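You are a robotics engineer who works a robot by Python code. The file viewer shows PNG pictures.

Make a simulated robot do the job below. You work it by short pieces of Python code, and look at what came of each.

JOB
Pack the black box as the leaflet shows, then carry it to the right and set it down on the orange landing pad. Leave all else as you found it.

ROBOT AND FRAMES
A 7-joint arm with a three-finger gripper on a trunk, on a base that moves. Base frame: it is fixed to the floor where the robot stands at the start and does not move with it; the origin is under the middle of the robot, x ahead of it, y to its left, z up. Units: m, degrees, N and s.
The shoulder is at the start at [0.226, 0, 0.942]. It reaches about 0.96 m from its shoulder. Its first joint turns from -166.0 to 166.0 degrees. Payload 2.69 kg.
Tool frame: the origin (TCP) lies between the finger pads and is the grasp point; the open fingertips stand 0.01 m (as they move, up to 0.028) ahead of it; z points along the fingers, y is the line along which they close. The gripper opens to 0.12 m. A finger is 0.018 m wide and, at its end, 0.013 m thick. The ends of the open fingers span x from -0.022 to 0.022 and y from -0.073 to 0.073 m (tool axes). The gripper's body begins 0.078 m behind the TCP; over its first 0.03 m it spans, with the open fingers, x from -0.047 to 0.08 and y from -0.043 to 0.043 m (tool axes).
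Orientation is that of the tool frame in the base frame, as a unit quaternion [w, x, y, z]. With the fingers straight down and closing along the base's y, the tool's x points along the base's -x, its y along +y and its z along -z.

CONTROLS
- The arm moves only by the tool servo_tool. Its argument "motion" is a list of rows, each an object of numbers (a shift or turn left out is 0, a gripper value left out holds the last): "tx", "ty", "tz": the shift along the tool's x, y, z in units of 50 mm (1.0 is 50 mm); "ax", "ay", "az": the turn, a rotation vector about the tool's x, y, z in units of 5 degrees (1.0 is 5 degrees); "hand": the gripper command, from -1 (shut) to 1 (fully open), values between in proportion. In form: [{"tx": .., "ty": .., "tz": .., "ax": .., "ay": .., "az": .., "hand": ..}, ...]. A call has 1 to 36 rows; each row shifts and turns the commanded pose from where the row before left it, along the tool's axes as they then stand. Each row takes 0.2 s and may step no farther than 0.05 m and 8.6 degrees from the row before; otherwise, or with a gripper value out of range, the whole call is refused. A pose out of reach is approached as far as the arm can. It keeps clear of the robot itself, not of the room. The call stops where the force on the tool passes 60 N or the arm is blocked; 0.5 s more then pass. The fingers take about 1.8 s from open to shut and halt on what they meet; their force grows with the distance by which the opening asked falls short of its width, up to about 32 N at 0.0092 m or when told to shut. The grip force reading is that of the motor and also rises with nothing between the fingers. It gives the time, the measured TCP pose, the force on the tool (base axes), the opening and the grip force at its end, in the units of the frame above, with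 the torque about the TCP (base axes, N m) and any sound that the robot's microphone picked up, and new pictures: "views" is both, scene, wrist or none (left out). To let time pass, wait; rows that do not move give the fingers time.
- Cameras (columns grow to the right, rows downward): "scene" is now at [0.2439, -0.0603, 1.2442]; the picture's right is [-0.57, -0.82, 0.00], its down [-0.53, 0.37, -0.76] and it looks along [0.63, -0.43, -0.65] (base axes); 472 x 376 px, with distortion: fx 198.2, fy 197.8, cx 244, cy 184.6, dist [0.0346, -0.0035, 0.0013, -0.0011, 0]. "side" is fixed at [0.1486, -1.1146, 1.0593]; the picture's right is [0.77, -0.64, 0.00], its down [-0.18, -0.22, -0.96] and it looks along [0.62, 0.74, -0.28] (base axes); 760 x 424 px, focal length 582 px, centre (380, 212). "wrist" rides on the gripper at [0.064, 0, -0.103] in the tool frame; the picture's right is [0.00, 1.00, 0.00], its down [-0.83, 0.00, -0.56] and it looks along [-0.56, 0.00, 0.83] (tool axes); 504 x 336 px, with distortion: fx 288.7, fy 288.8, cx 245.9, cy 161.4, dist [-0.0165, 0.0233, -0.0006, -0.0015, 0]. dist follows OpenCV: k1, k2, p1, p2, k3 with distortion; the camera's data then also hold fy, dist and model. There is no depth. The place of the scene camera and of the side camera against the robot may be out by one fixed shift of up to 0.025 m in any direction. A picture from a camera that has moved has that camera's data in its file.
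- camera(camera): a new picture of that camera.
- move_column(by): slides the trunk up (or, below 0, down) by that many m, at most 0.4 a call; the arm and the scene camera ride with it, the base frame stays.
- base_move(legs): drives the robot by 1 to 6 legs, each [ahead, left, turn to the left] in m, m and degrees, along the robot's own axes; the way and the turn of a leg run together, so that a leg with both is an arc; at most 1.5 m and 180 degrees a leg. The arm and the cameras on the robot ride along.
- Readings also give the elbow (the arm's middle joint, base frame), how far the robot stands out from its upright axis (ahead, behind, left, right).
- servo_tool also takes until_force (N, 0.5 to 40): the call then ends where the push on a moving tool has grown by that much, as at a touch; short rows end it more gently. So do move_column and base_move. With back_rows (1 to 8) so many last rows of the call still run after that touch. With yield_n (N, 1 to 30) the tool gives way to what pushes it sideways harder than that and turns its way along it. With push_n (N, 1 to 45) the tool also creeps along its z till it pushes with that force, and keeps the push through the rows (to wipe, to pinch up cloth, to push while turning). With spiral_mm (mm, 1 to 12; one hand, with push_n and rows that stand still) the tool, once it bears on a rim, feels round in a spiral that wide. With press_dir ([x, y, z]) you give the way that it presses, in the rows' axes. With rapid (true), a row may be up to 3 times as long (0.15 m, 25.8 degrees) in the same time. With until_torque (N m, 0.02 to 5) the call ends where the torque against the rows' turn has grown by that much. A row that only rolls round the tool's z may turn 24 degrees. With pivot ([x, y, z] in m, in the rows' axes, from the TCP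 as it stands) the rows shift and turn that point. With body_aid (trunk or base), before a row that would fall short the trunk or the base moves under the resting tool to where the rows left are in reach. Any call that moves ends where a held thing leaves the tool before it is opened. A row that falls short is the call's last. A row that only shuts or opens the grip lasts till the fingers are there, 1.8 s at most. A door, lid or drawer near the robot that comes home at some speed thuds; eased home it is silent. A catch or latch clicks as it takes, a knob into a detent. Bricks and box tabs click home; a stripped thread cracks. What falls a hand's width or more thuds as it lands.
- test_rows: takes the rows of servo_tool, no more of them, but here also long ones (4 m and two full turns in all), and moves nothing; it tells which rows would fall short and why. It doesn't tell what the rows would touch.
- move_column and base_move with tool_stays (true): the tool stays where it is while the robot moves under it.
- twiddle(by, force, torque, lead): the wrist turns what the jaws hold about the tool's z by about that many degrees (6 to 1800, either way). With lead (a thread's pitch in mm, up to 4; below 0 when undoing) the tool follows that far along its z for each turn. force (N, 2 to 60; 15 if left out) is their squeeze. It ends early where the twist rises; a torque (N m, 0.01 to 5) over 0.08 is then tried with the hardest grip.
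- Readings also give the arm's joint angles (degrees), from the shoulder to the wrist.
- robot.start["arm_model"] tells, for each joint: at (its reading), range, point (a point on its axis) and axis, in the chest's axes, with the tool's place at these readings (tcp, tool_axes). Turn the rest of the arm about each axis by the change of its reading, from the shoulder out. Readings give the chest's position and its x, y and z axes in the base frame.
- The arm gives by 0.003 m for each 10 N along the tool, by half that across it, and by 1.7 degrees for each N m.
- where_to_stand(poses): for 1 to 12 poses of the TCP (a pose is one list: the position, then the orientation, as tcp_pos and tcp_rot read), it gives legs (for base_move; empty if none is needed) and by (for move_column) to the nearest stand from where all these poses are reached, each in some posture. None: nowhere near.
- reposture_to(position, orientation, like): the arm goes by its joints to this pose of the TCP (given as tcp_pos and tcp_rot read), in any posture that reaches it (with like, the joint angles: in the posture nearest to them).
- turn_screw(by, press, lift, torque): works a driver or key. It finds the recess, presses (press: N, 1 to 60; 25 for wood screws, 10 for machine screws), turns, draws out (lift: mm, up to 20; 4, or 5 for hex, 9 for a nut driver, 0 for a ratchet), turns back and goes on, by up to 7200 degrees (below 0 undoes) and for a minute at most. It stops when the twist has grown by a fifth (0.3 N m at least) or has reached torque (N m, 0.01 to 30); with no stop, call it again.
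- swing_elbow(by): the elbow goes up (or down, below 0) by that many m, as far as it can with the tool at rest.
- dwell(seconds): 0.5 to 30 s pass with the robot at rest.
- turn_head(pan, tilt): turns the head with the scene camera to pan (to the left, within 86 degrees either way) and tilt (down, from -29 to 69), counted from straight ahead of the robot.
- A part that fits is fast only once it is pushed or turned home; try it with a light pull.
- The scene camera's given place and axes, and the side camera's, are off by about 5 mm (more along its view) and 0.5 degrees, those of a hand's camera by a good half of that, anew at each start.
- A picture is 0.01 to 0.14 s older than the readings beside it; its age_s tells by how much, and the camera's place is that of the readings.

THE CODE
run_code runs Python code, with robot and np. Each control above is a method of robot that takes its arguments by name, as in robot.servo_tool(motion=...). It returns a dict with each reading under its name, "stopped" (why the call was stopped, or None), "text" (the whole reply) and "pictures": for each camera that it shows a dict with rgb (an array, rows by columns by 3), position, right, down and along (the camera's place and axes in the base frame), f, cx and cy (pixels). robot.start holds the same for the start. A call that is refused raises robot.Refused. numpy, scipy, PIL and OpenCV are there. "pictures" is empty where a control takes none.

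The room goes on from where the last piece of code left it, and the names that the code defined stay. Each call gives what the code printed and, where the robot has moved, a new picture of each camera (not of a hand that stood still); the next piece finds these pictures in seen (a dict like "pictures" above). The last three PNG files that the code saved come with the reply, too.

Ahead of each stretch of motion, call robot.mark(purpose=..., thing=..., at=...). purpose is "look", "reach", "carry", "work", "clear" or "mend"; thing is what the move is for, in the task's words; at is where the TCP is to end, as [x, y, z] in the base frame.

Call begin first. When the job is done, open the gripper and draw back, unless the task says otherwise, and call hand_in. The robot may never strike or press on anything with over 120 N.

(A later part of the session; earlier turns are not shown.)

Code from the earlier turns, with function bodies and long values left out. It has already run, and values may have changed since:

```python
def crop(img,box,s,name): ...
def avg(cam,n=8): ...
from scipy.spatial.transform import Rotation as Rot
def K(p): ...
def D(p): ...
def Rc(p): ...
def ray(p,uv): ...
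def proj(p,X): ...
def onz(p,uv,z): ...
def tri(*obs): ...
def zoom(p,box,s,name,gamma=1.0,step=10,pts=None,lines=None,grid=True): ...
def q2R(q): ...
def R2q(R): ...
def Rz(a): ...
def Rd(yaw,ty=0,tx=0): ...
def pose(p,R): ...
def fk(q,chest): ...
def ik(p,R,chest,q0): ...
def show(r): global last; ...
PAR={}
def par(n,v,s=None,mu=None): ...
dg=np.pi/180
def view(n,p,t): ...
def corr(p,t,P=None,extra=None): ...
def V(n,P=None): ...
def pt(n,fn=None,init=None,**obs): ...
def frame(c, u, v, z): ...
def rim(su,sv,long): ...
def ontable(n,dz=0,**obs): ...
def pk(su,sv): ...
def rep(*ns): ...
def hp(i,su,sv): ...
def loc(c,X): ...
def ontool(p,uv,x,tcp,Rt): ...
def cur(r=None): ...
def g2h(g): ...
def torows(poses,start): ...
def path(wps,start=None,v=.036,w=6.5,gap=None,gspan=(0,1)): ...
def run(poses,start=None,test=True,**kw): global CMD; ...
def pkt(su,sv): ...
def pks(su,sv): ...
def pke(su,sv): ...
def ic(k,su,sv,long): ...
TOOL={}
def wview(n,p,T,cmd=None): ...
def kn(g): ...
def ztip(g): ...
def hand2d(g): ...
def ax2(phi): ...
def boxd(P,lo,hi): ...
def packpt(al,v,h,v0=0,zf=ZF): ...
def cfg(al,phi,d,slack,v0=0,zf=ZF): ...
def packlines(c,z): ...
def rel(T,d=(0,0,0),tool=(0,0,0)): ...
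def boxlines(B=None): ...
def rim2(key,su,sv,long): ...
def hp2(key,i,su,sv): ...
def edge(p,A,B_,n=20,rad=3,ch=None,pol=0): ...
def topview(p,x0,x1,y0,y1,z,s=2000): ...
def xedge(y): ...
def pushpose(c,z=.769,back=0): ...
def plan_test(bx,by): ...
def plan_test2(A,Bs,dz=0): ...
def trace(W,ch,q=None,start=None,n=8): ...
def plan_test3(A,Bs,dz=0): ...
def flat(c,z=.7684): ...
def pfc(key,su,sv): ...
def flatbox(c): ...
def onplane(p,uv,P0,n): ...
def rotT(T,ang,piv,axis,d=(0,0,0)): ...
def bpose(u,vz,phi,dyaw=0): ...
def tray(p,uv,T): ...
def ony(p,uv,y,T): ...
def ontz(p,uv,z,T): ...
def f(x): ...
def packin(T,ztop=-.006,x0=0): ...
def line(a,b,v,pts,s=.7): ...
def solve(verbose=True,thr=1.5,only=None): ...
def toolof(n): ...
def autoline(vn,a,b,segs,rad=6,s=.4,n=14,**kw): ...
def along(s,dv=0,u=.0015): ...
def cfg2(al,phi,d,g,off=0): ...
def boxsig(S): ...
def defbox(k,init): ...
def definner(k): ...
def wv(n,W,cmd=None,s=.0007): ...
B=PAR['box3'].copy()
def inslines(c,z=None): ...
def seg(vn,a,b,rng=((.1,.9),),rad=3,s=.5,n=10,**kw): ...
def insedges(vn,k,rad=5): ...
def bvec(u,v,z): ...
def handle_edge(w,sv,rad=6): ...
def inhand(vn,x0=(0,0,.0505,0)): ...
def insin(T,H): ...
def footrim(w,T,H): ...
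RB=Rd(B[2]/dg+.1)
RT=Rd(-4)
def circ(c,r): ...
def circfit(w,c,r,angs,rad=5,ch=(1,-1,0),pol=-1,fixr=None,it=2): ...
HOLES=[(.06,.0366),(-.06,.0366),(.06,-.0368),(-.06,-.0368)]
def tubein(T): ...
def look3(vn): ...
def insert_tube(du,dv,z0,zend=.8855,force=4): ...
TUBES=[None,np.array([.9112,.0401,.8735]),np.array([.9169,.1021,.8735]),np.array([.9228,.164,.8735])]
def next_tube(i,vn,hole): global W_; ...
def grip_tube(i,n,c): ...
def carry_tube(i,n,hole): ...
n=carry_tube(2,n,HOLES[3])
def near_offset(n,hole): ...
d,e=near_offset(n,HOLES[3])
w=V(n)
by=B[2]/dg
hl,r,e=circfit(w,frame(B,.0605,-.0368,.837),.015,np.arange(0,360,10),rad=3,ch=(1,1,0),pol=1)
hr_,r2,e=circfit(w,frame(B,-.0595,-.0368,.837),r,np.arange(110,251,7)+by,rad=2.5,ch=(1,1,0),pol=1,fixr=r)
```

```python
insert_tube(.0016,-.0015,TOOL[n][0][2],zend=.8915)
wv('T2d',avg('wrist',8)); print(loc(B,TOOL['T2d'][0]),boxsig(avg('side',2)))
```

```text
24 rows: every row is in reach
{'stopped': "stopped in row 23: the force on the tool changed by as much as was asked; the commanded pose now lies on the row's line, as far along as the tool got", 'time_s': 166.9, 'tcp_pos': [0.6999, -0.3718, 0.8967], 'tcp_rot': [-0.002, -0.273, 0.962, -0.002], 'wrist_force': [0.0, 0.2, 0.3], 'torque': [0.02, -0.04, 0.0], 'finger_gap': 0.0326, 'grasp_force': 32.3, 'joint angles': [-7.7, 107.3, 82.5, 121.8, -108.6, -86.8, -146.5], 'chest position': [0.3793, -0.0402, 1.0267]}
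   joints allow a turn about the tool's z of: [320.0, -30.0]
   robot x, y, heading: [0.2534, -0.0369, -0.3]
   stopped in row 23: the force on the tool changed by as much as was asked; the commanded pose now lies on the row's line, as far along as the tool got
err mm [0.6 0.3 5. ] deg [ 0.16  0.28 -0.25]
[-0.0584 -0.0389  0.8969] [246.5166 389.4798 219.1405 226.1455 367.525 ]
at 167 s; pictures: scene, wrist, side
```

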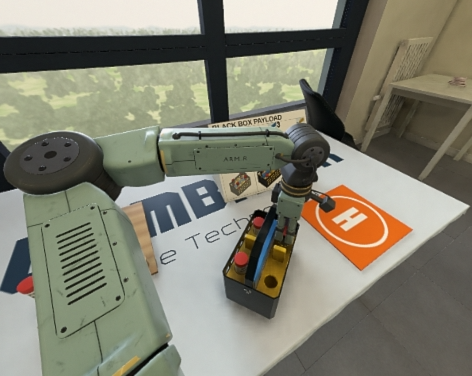

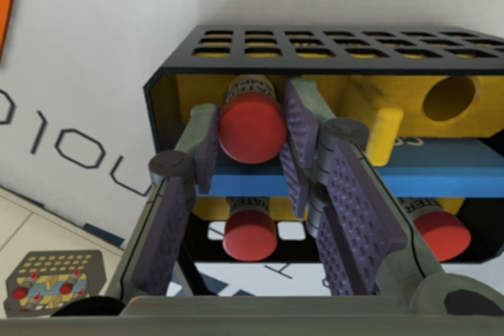

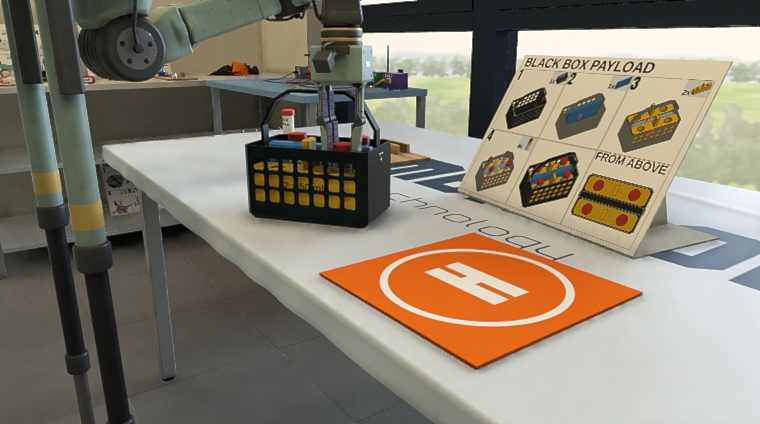

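```python
def next_tube(i,vn,hole):
    hu,hv=hole; T=(TOOL[vn][0],CMD[1]); up=rel(T,bvec(0,np.sign(hv)*.001,.04))
    robot.mark(purpose='clear',thing='sample tube',at=up[0].tolist())
    run([T+(g2h(.045),)]+path([up],start=T,v=.025),start=T,test=False)
    c=TUBES[i]; robot.mark(purpose='reach',thing='sample tube',at=[c[0],c[1],.887])
    W=[(frame(B,hu+.012,hv-.003,1.002),RB),(frame(B,hu+.05,.02,1.017),Rd(26))]
    run(path(W+[([c[0]-.012,c[1]-.025,.955],RT),([c[0],c[1]-.001,.917],RT)],start=CMD),start=CMD)
    n='T%da'%i; wv(n,avg('wrist',12)); w=V(n)
    c,r,e=circfit(w,c,.0162,np.arange(-80,81,10),rad=6); print('cap',c,r,e,'off',(c-TUBES[i])*1000)
    return n,c,r,e
n,c,r,e=next_tube(3,'T2d',HOLES[3])
if e<.4 and abs(r-.0162)<.0007: n=grip_tube(3,n,c)
```

```text
{'stopped': None, 'time_s': 168.9, 'tcp_pos': [0.7026, -0.3731, 0.9355], 'tcp_rot': [-0.001, -0.273, 0.962, -0.003], 'wrist_force': [0.5, 0.4, -0.9], 'torque': [0.01, 0.0, -0.01], 'finger_gap': 0.0452, 'grasp_force': 0.1, 'joint angles': [-7.9, 109.3, 77.8, 119.4, -112.7, -90.4, -145.5], 'chest position': [0.3794, -0.0402, 1.0267]}
   joints allow a turn about the tool's z of: [320.0, -30.0]
   robot x, y, heading: [0.2534, -0.0369, -0.3]
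err mm [ 3.8 -0.7 -1.4] deg [ 0.3   0.2  -0.25]
21 rows: every row is in reach
{'stopped': None, 'time_s': 173.5, 'tcp_pos': [0.9242, 0.1599, 0.9193], 'tcp_rot': [0.001, 0.035, 0.999, 0.0], 'wrist_force': [0.1, 0.1, -0.4], 'torque': [0.0, -0.01, -0.01], 'finger_gap': 0.0452, 'grasp_force': 0.1, 'joint angles': [-76.9, 99.9, 79.3, 102.7, -102.0, -98.1, -23.8], 'chest position': [0.3793, -0.0402, 1.0268]}
   joints allow a turn about the tool's z of: [190.0, -150.0]
   robot x, y, heading: [0.2534, -0.0369, -0.3]
err mm [ 1.4 -3.1  2.3] deg [-0.   -0.11  0.01]
cap [0.9216 0.1634 0.8735] 0.016318509759602494 0.1310321334663516 off [-1.1675 -0.6324  0.    ]
{'stopped': None, 'time_s': 176.0, 'tcp_pos': [0.9228, 0.1648, 0.8836], 'tcp_rot': [0.001, 0.035, 0.999, 0.001], 'wrist_force': [0.2, 0.1, 0.4], 'torque': [-0.04, -0.01, 0.01], 'finger_gap': 0.0324, 'grasp_force': 32.4, 'joint angles': [-77.8, 97.7, 82.3, 104.2, -99.3, -95.4, -23.5], 'chest position': [0.3786, -0.0408, 1.0254]}
   mean force: [-0.23, -0.18, -0.24]
   joints allow a turn about the tool's z of: [190.0, -150.0]
   robot x, y, heading: [0.2534, -0.0369, -0.3]
err mm [ 1.2  1.4 -3.4] deg [-0.12 -0.11  0.01]
cap in tool [0.0004 0.0004 0.0103]
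at 176 s; pictures: scene, wrist, side
```

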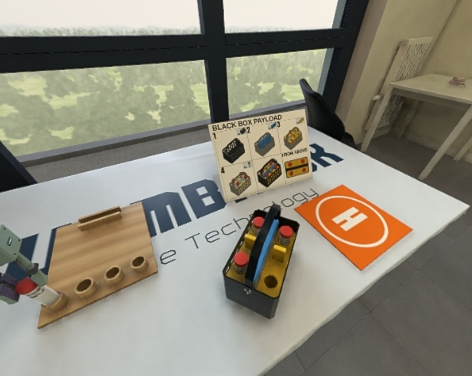

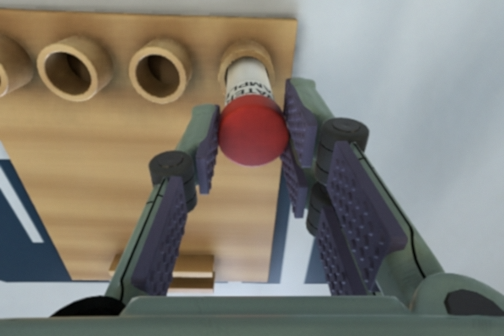

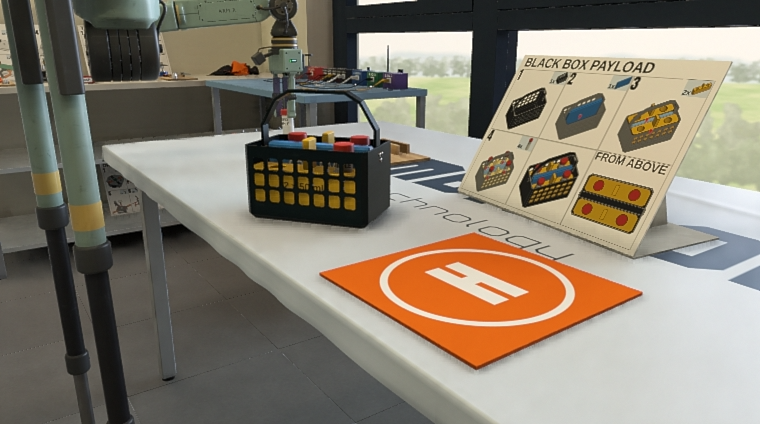

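```python
hu,hv=HOLES[2]; T=(TOOL[n][0],CMD[1])
W=[rel(T,(0,0,.045)),(frame(B,hu+.02,.05,1.10),Rd(26)),(frame(B,hu,hv+.004,1.106),RB),(frame(B,hu,hv-.002,1.08),RB),(frame(B,hu,hv-.001,.995),RB)]
t=robot.test_rows(motion=torows(path(W,start=T,v=.028)+[(frame(B,hu,hv,.887),RB,None)],T)); print(t['text'])
if 'every row' in t['text']: n=carry_tube(3,n,HOLES[2])
```

```text
every row is in reach
28 rows: every row is in reach
{'stopped': None, 'time_s': 182.1, 'tcp_pos': [0.6403, -0.2711, 0.997], 'tcp_rot': [-0.002, -0.271, 0.963, -0.002], 'wrist_force': [-0.8, 0.2, -0.9], 'torque': [-0.05, -0.04, 0.02], 'finger_gap': 0.0324, 'grasp_force': 32.0, 'joint angles': [-23.8, 114.6, 59.4, 133.7, -128.5, -92.4, -149.4], 'chest position': [0.3786, -0.0408, 1.0256]}
   joints allow a turn about the tool's z of: [330.0, -30.0]
   robot x, y, heading: [0.2534, -0.0369, -0.3]
err mm [ 1.3 -0.9  2. ] deg [0.16 0.28 0.01]
[ 0.0585 -0.0375  0.9966] [ 0.0581 -0.0381  0.868 ]
at 182 s; pictures: scene, wrist, side, a.png, b.png, c.png
```

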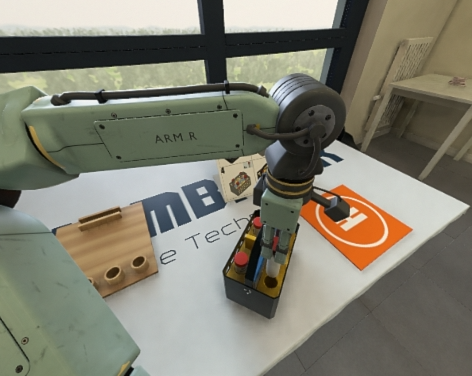

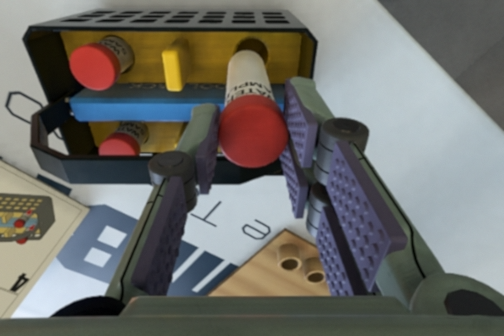

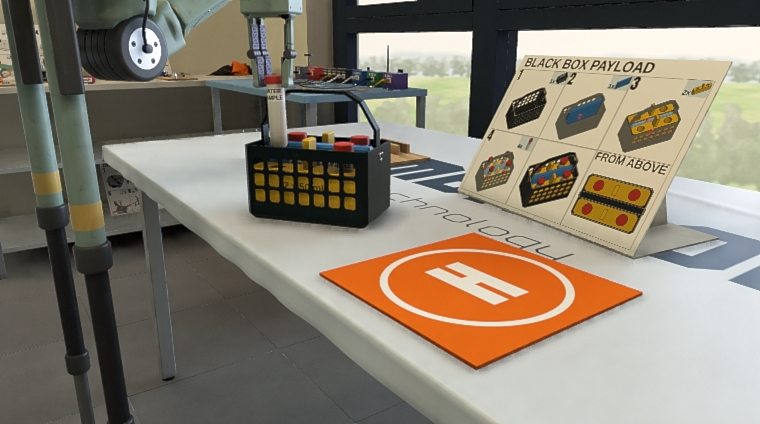

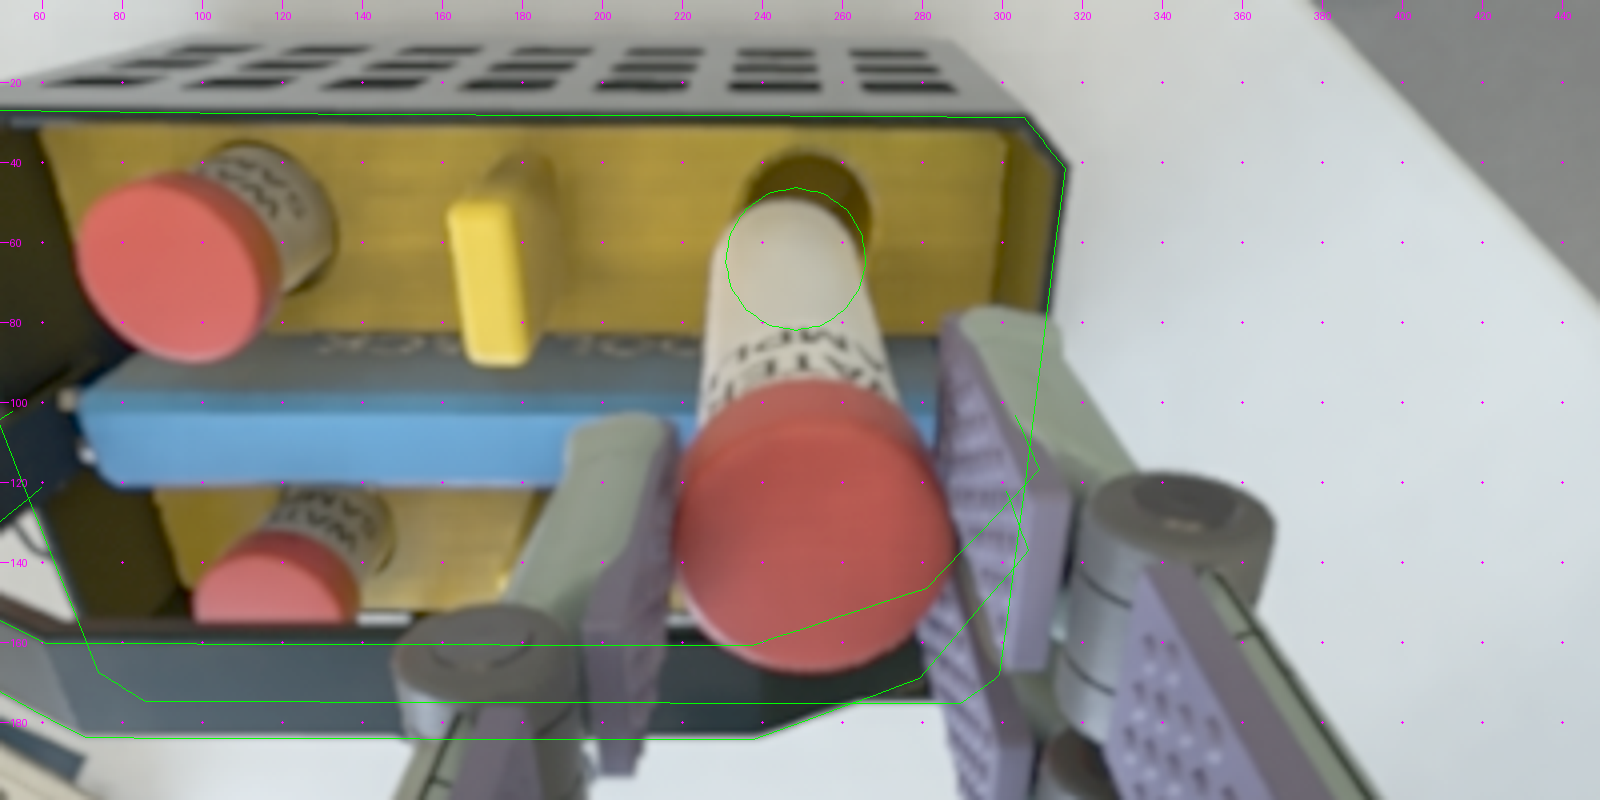

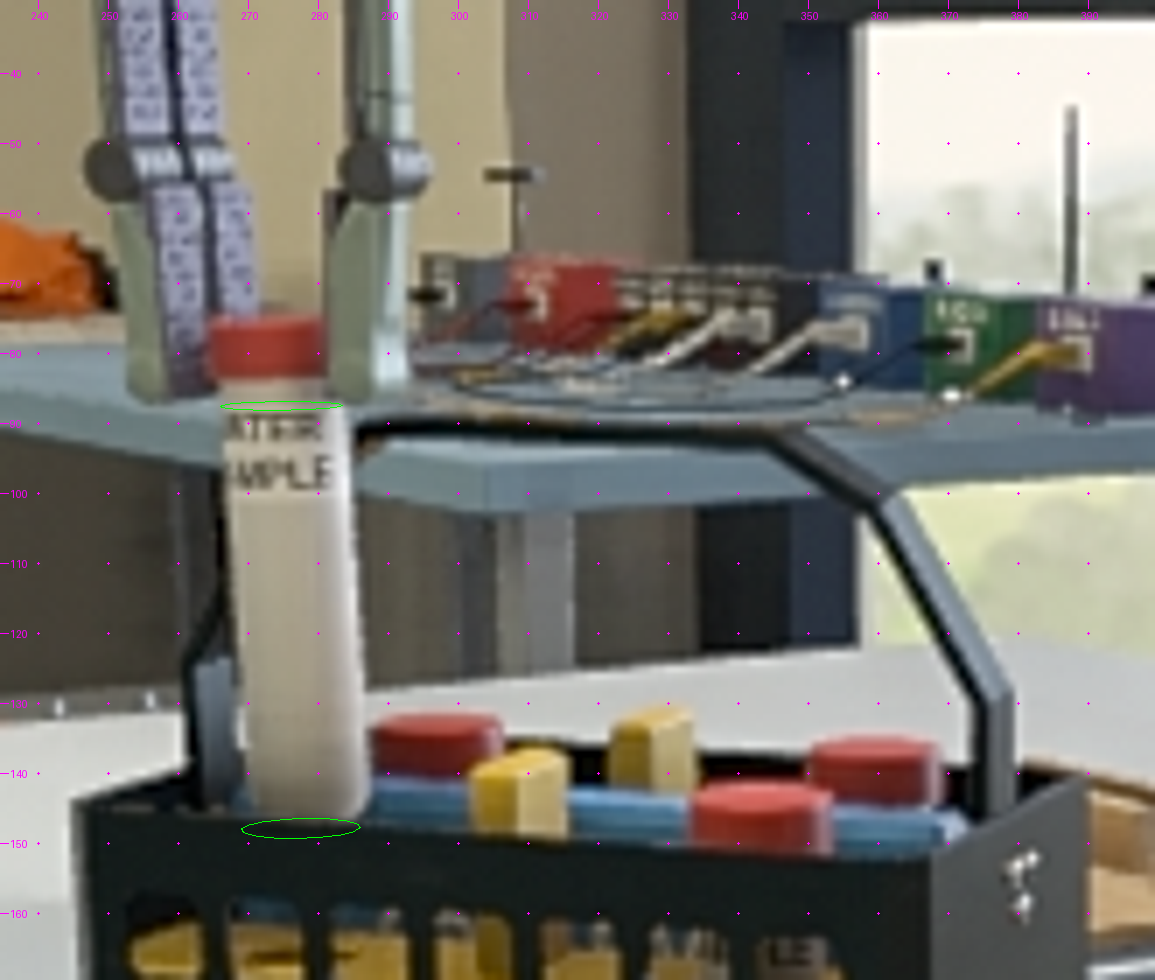

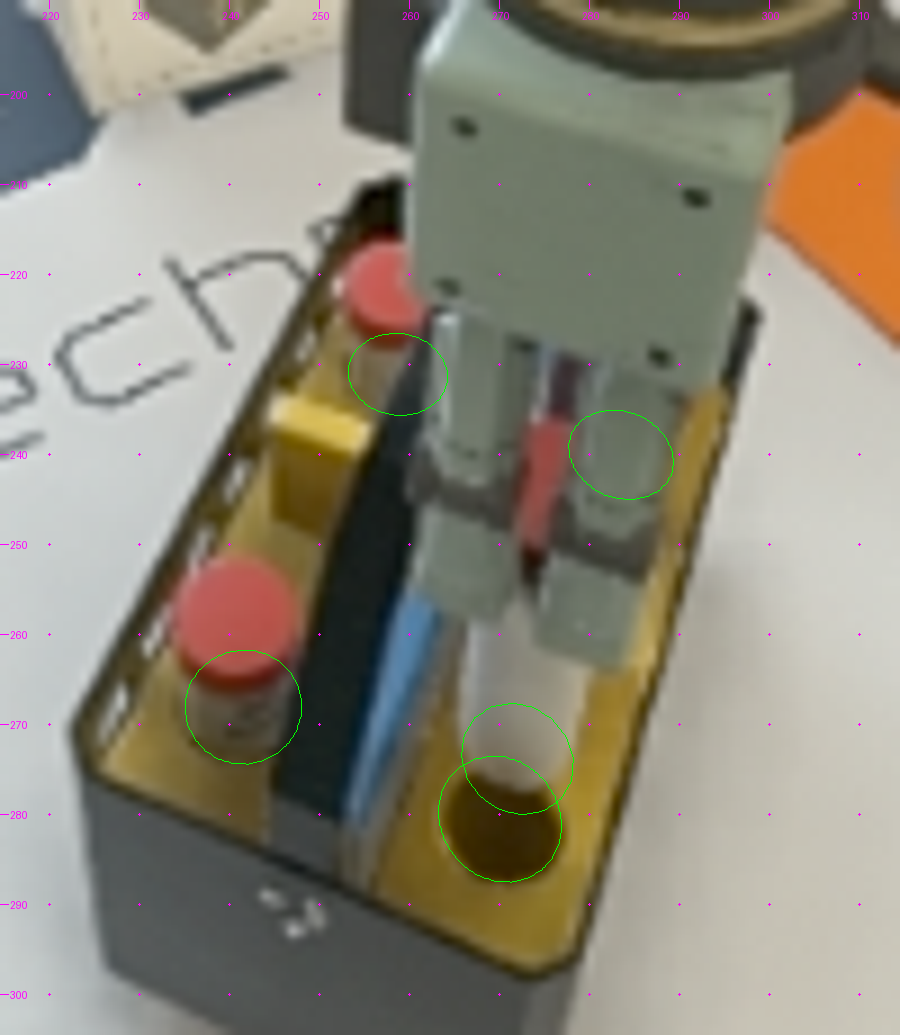

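```python
w=V(n); T=TOOL[n]
fc,fr,e2=circfit(w,T[0]+T[1]@[0,-.002,.124],.014,np.arange(95,266,8)+by,rad=4,ch=(0,0,1),pol=-1,fixr=.0141)
hc,hr,e=circfit(w,frame(B,.0605,-.038,.837),.0146,np.arange(110,251,7)+by,rad=2.5,ch=(1,1,0),pol=1,fixr=.0146)
fe=np.mean([loc(B,onz(w,q,.838))[1] for q in edge(w,(125,82.3),(160,82.7),5)])
cap=T[0]+T[1]@[.0004,.0004,.0103]
print('foot',loc(B,fc),e2,'hole',loc(B,hc),e,'v from edge',fe-.0253,'cap',loc(B,cap))
tgt=frame(B,loc(B,hc)[0],fe-.0253+.0002,0)
ax_=(fc-cap)/np.linalg.norm(fc-cap); rv=np.cross(ax_,[0,0,-1]); Q=Rot.from_rotvec(rv).as_matrix(); print('tilt',np.linalg.norm(rv)/dg)
d=tgt-(T[0]+Q@(fc-T[0])); d[2]=0; print(d*1000)
if e2<.4 and np.linalg.norm(d)<.004 and np.linalg.norm(rv)<2.5*dg:
    Tb=(CMD[0]+d,Q@CMD[1]); dz=.888-T[0][2]
    zs_=[-.003,-.007]+list(np.linspace(-.012,dz+.008,int(np.ceil((-dz-.02)/.005))+1))+[dz+.005,dz+.003,dz+.0015,dz]
    run([rel(Tb,(0,0,z))+(None,) for z in zs_],start=CMD,until_force=4)
    wv('T3d',avg('wrist',8)); print(loc(B,TOOL['T3d'][0]),boxsig(avg('side',2)))
```

```text
foot [ 0.0563 -0.0368  0.8726] 0.16923911579147238 hole [ 0.0603 -0.0385  0.837 ] 0.48502921866172466 v from edge -0.03936314354432893 cap [ 0.0589 -0.0379  0.9863]
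tilt 1.428762934089803
[-1.5951  0.4364  0.    ]
25 rows: every row is in reach
{'stopped': "stopped in row 24: the force on the tool changed by as much as was asked; the commanded pose now lies on the row's line, as far along as the tool got", 'time_s': 187.3, 'tcp_pos': [0.6373, -0.2692, 0.8928], 'tcp_rot': [-0.01, -0.271, 0.962, 0.009], 'wrist_force': [0.3, 0.9, -0.3], 'torque': [-0.01, 0.02, -0.01], 'finger_gap': 0.0324, 'grasp_force': 32.0, 'joint angles': [-21.7, 110.0, 75.3, 141.9, -115.2, -82.9, -152.9], 'chest position': [0.3785, -0.0408, 1.0256]}
   joints allow a turn about the tool's z of: [330.0, -20.0]
   robot x, y, heading: [0.2534, -0.0369, -0.3]
   stopped in row 24: the force on the tool changed by as much as was asked; the commanded pose now lies on the row's line, as far along as the tool got
err mm [-0.1  0.6  6.4] deg [ 0.02  0.28 -0.02]
[ 0.0612 -0.0395  0.8935] [246.3503 389.4398 219.1571 226.1704 367.5083]
at 187 s; pictures: scene, wrist, side
```

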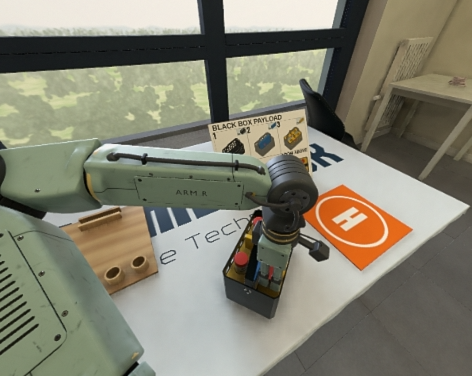

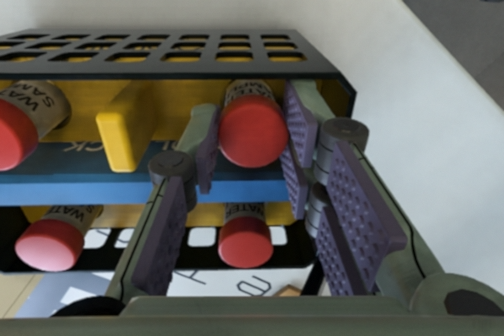

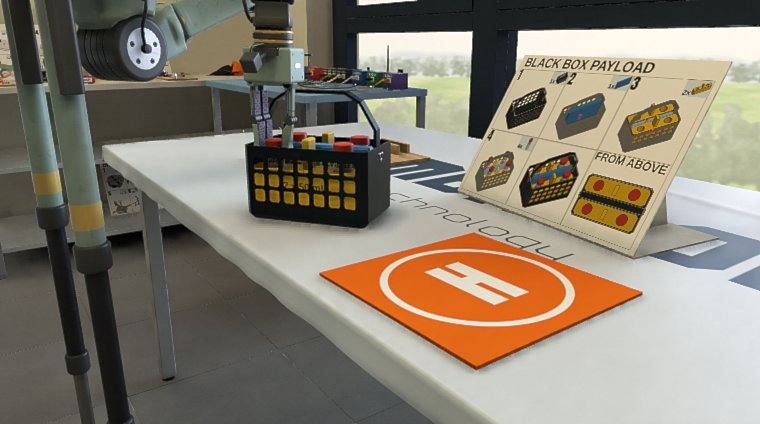

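```python
import inspect
print(cur()); print(CMD); print(TOOL['T3d']); print(B)
print({k:np.round(PAR[k],4) for k in ['padFL','padFR','padNR','padNL']})
print(last['text'])
```

```text
(array([ 0.6373, -0.2692,  0.8928]), array([[-0.8528, -0.5217, -0.0241],
       [-0.5221,  0.8528,  0.0119],
       [ 0.0144,  0.0228, -0.9996]]))
(array([ 0.6374, -0.2698,  0.8864]), array([[-0.8531, -0.5214, -0.0201],
       [-0.5217,  0.853 ,  0.0147],
       [ 0.0095,  0.0231, -0.9997]]))
(array([ 0.6369, -0.2701,  0.8935]), array([[-0.8528, -0.5217, -0.0241],
       [-0.5221,  0.8528,  0.0119],
       [ 0.0144,  0.0228, -0.9996]]))
[ 0.7024 -0.3018  0.547 ]
{'padFL': array([ 0.8202, -0.5495]), 'padFR': array([ 0.8046, -0.8291]), 'padNR': array([ 0.5251, -0.8126]), 'padNL': array([ 0.5421, -0.5329])}
time_s: 187.3
tcp_pos: [0.6373, -0.2692, 0.8928]
tcp_rot: [-0.01, -0.271, 0.962, 0.009]
wrist_force: [0.3, 0.9, -0.3]
torque: [-0.01, 0.02, -0.01]
finger_gap: 0.0324
grasp_force: 32.0
joint angles: [-21.7, 110.0, 75.3, 141.9, -115.2, -82.9, -152.9]
elbow: [0.8019, 0.0488, 1.1586]
joints allow a turn about the tool's z of: [330.0, -20.0]
trunk travel left (down, up): [-0.604, 0.009]
robot x, y, heading: [0.2534, -0.0369, -0.3]
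stands out: [0.628, 0.306, 0.306, 0.306]
chest position: [0.3785, -0.0408, 1.0256]
chest axes: [[1.0, -0.0024, 0.0], [0.0024, 1.0, 0.0], [0.0, 0.0, 1.0]]
head pan, tilt: [-34.4, 40.3]
stopped in row 24: the force on the tool changed by as much as was asked; the commanded pose now lies on the row's line, as far along as the tool got
at 187 s; pictures: none, as the robot has not moved
```

```python
print([k for k in PAR if not k.startswith('v_')])
PADC=np.mean([PAR[k] for k in ['padFL','padFR','padNR','padNL']],axis=0); print(PADC)
T=(TOOL['T3d'][0],CMD[1])
RH=Rd(B[2]/dg-90)
H0=(frame(B,0,0,1.025),RH)
up=(T[0]-T[1][:,2]*0.105,T[1])
P1=[T+(g2h(.045),)]+path([rel(T,tool=(0,0,-.05)),up,(frame(B,0.045,-0.029,1.025),Rd(B[2]/dg-20)),H0],start=T,v=.03,w=7.5)
for p,R,h in P1: print(np.round(loc(B,p),4), round(np.degrees(np.arctan2(-R[1,0],-R[0,0])),1),h)
run(P1,start=T,test='only')
G=(frame(B,0,0,.957),RH)
for yw in (B[2]/dg,15,-3):
    E=(np.r_[PADC,.98],Rd(yw-90))
    t=robot.test_rows(motion=torows([up+(None,),H0+(None,),G+(None,),rel(G,(0,0,.025))+(None,),E+(None,),rel(E,(0,0,-.02))+(None,),rel(E,(0,0,.05))+(None,)],T)); print(yw,t['text'][:500])
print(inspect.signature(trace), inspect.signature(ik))
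S=corr(avg('side',2),'side',extra=PAR['v_S']); zoom(S,(150,60,760,400),2,'s.png',step=50,lines=boxlines(B))
```

```text
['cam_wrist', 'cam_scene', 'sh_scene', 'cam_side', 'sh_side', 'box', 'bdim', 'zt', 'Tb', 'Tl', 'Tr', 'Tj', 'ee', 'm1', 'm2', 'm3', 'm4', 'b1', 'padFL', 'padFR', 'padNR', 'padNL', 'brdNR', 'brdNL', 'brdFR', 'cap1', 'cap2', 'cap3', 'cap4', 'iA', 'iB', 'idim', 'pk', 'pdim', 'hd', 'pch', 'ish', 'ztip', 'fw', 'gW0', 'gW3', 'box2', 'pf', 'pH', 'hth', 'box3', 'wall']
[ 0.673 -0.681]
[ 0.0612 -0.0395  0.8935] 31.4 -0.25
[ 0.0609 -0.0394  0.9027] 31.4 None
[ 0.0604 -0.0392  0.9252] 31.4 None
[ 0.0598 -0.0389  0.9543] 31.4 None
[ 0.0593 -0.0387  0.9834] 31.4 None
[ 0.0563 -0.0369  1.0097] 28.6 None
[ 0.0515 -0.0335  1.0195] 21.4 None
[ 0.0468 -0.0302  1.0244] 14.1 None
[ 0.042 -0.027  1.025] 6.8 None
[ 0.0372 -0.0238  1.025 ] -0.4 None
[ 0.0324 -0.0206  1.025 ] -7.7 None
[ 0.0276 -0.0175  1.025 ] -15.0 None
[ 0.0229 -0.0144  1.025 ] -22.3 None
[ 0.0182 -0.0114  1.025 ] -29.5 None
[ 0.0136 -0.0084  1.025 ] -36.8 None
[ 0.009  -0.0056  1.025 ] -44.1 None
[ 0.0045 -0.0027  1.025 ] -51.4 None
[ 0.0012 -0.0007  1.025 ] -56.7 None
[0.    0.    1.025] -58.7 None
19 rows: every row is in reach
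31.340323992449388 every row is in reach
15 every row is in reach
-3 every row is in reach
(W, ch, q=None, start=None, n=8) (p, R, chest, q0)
at 187 s; pictures: scene, wrist, side, s.png
```

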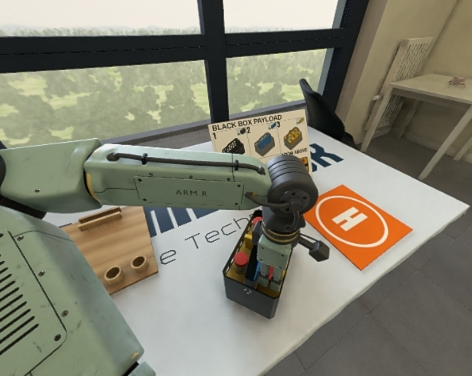

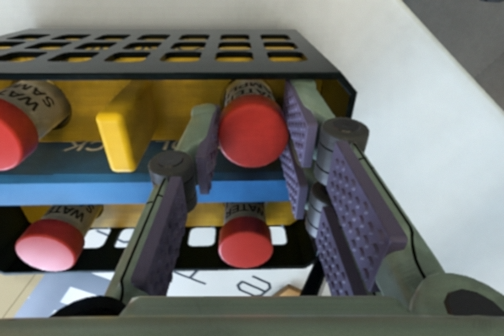

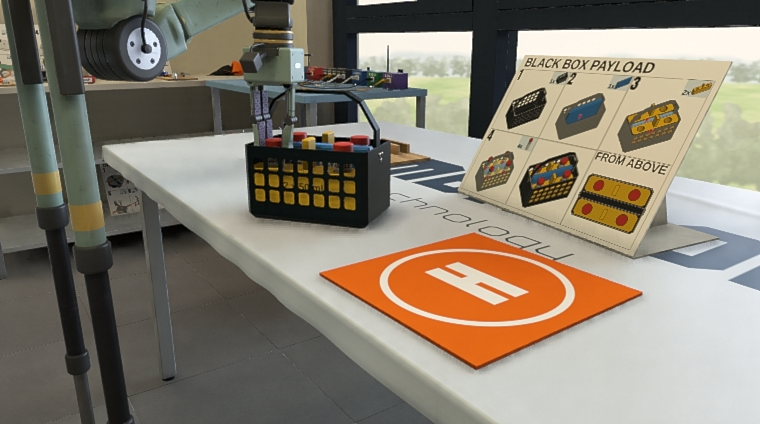

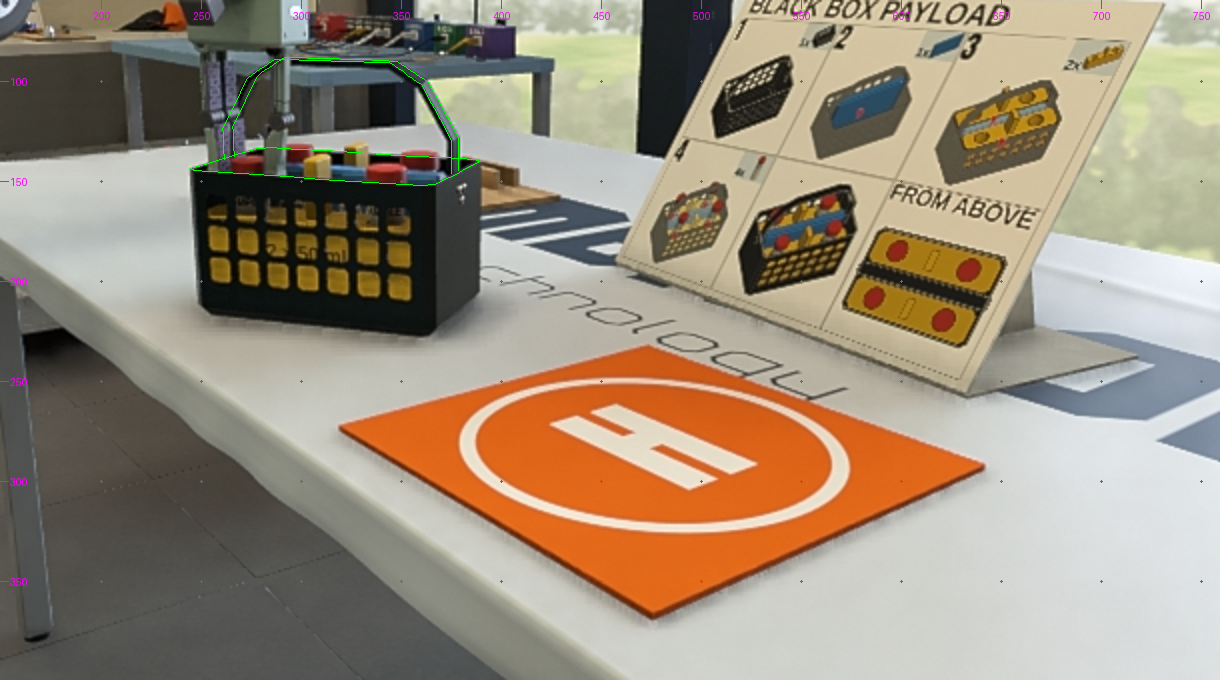

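```python
robot.mark(purpose='clear',thing='fourth sample tube',at=[float(x) for x in H0[0]])
r=run(P1,start=T,test=False)
W=avg('wrist',3); wv('H0',W,CMD)
zoom(V('H0'),(0,0,504,336),2,'w.png',gamma=.7,step=50,lines=boxlines(B))
S=corr(avg('side',3),'side',extra=PAR['v_S']); zoom(S,(220,20,420,240),5,'s.png',gamma=.7,step=20,lines=boxlines(B)); print(boxsig(S))
```

```text
{'stopped': None, 'time_s': 191.8, 'tcp_pos': [0.7024, -0.3022, 1.0261], 'tcp_rot': [-0.003, 0.49, 0.872, -0.002], 'wrist_force': [0.0, 0.0, -0.5], 'torque': [0.01, -0.03, 0.0], 'finger_gap': 0.0447, 'grasp_force': 0.0, 'joint angles': [-16.6, 107.6, 60.2, 120.8, -121.6, -104.5, -54.5], 'chest position': [0.3785, -0.0408, 1.0257]}
   joints allow a turn about the tool's z of: [230.0, -120.0]
   robot x, y, heading: [0.2534, -0.0369, -0.3]
err mm [-0.  -0.4  1.1] deg [0.37 0.19 0.01]
Traceback (most recent call last):
  File "code90", line 3, in <module>
    W=avg('wrist',3); wv('H0',W,CMD)
                      ~~^^^^^^^^^^^^
  File "code58", line 3, in wv
    wview(n,W,cur(),cmd); PRI['v_'+n]=(np.zeros(6),np.array([s]*3+[.08*dg]*3))
    ~~~~~^^^^^^^^^^^^^^^
  File "code17", line 6, in wview
    t=np.mean(est,0); q=dict(p); q['position']=t+R@MP; q['right'],q['down'],q['along']=MC@R.T
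ValueError: setting an array element with a sequence. The requested array has an inhomogeneous shape after 1 dimensions. The detected shape was (3,) + inhomogeneous part.
at 192 s; pictures: scene, wrist, side
```

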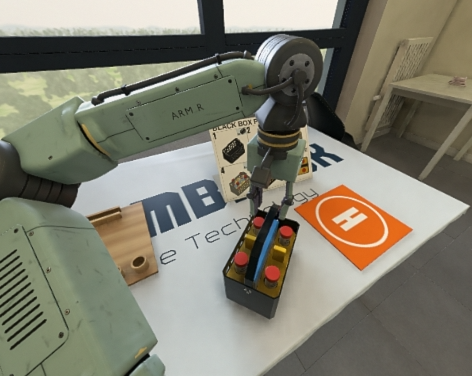

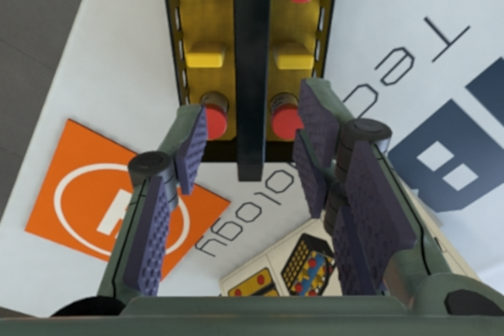

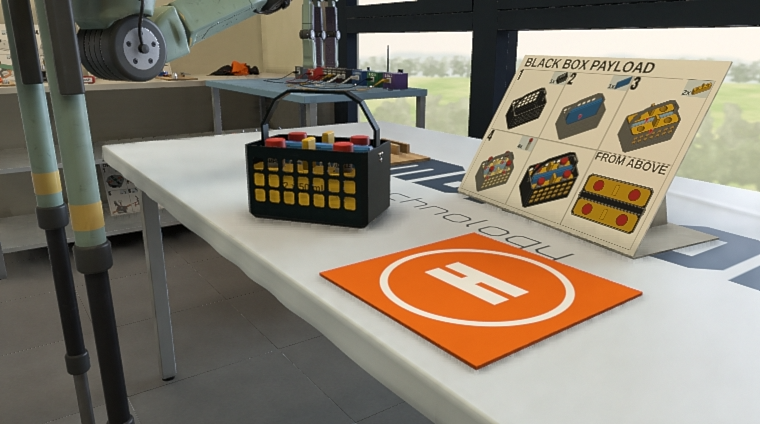

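```python
wv('H0',W)
zoom(V('H0'),(120,0,380,220),4,'w.png',gamma=.6,step=20,lines=boxlines(B))
S=corr(avg('side',3),'side',extra=PAR['v_S']); zoom(S,(220,60,420,240),6,'s.png',gamma=.7,step=20,grid=False); print(boxsig(S))
C=corr(avg('scene',3),'scene'); zoom(C,(205,190,315,330),7,'c.png',gamma=.7,grid=False)
print(PAR['pdim'],PAR['hd'],PAR['hth'],PAR['ztip'])
```

```text
[246.3503 389.4398 219.1488 226.1704 367.525 ]
[0.0938 0.0105 0.8798] [0.0087 0.0512 0.9623 0.0783 0.9458 0.1042 0.9017] [0.0052] [0.0082 0.026 ]
at 192 s; pictures: w.png, s.png, c.png
```

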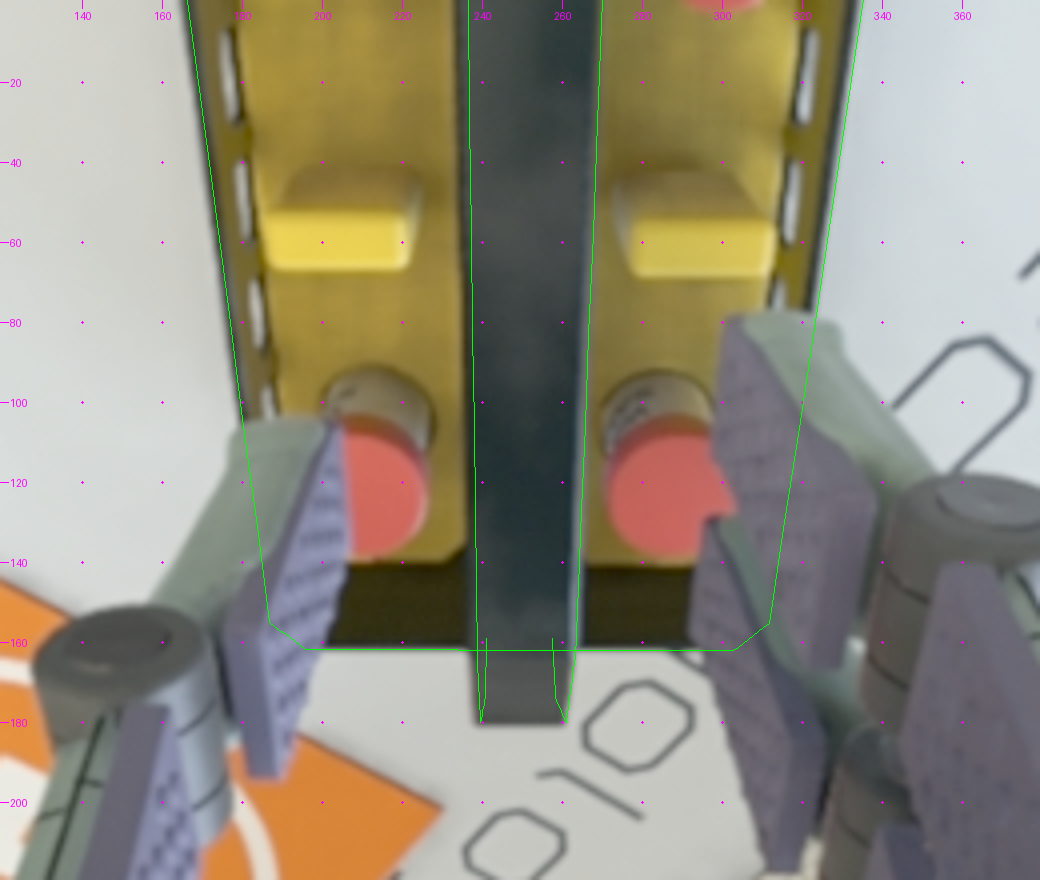

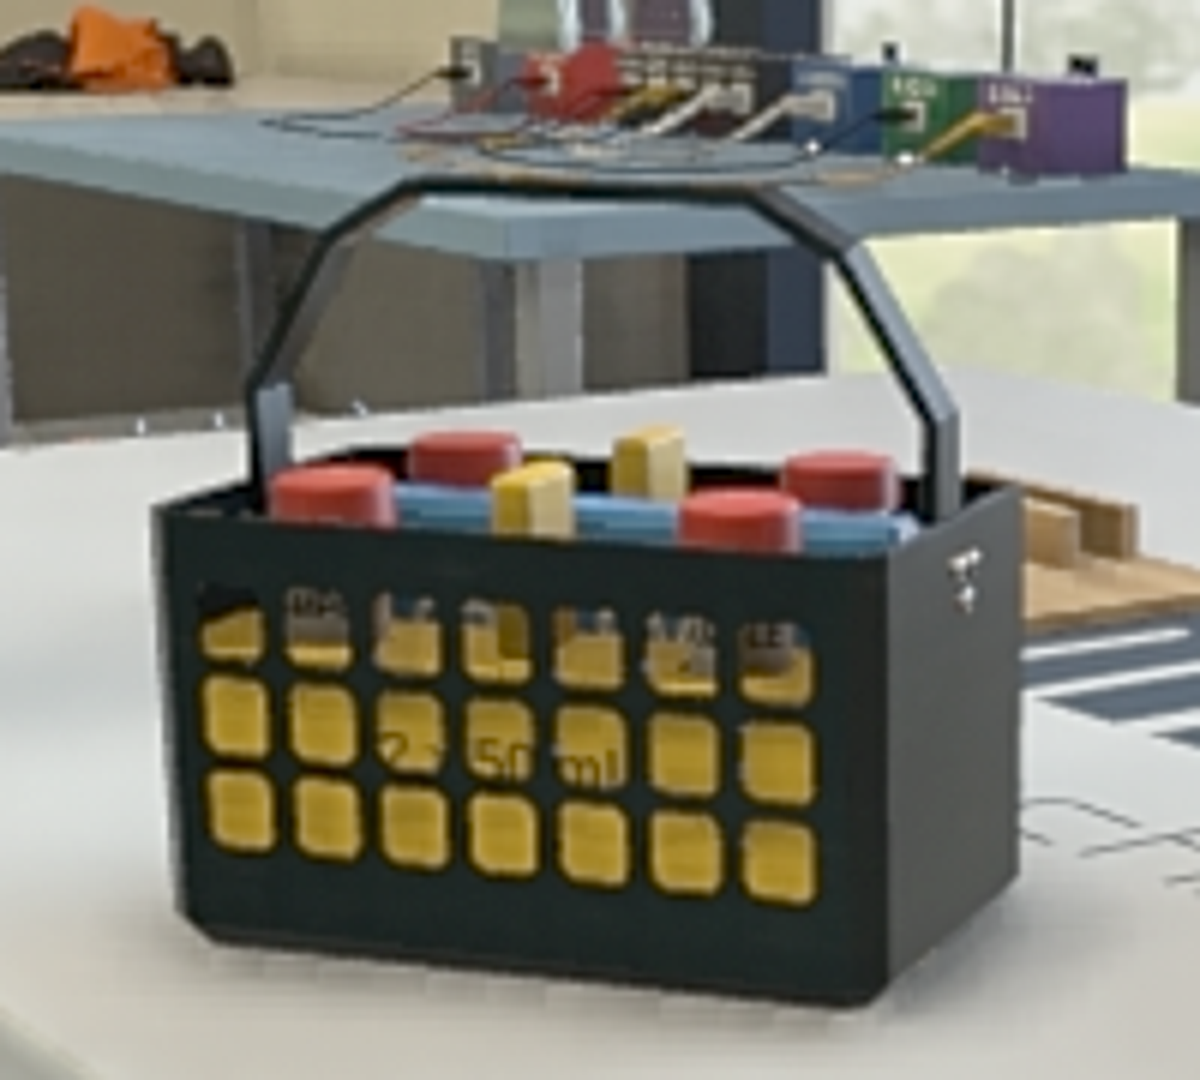

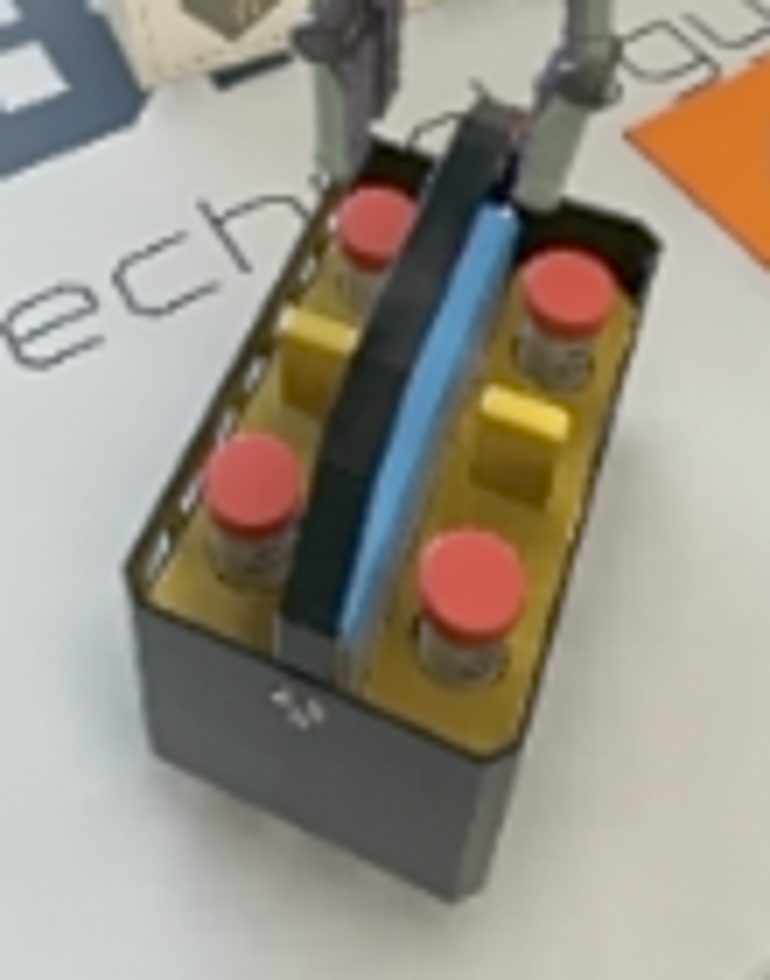

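```python
G=(frame(B,0,-.001,.955),RH)
robot.mark(purpose='reach',thing='handle of the black box',at=[float(x) for x in G[0]])
r=run(path([G],start=CMD,v=.022)+[G+(-1.,)]*4,start=CMD,test=False)
W=avg('wrist',2); wv('H1',W)
S=corr(avg('side',3),'side',extra=PAR['v_S']); zoom(S,(220,20,420,240),5,'s.png',gamma=.7,step=20,grid=False); print(boxsig(S))
```

```text
{'stopped': None, 'time_s': 194.9, 'tcp_pos': [0.7011, -0.3021, 0.9553], 'tcp_rot': [0.001, 0.49, 0.872, -0.001], 'wrist_force': [3.8, 1.4, 0.3], 'torque': [0.01, 0.08, 0.0], 'finger_gap': 0.0179, 'grasp_force': 31.8, 'joint angles': [-17.5, 102.1, 67.4, 128.1, -113.6, -99.3, -56.6], 'chest position': [0.3787, -0.0407, 1.0257]}
   mean force: [2.92, 1.96, 0.33]
   joints allow a turn about the tool's z of: [230.0, -120.0]
   robot x, y, heading: [0.2534, -0.0369, -0.3]
err mm [-0.5  0.2  0.3] deg [ 0.04 -0.16  0.01]
[246.2173 389.4398 219.1902 226.187  367.5   ]
at 195 s; pictures: scene, wrist, side, s.png
```

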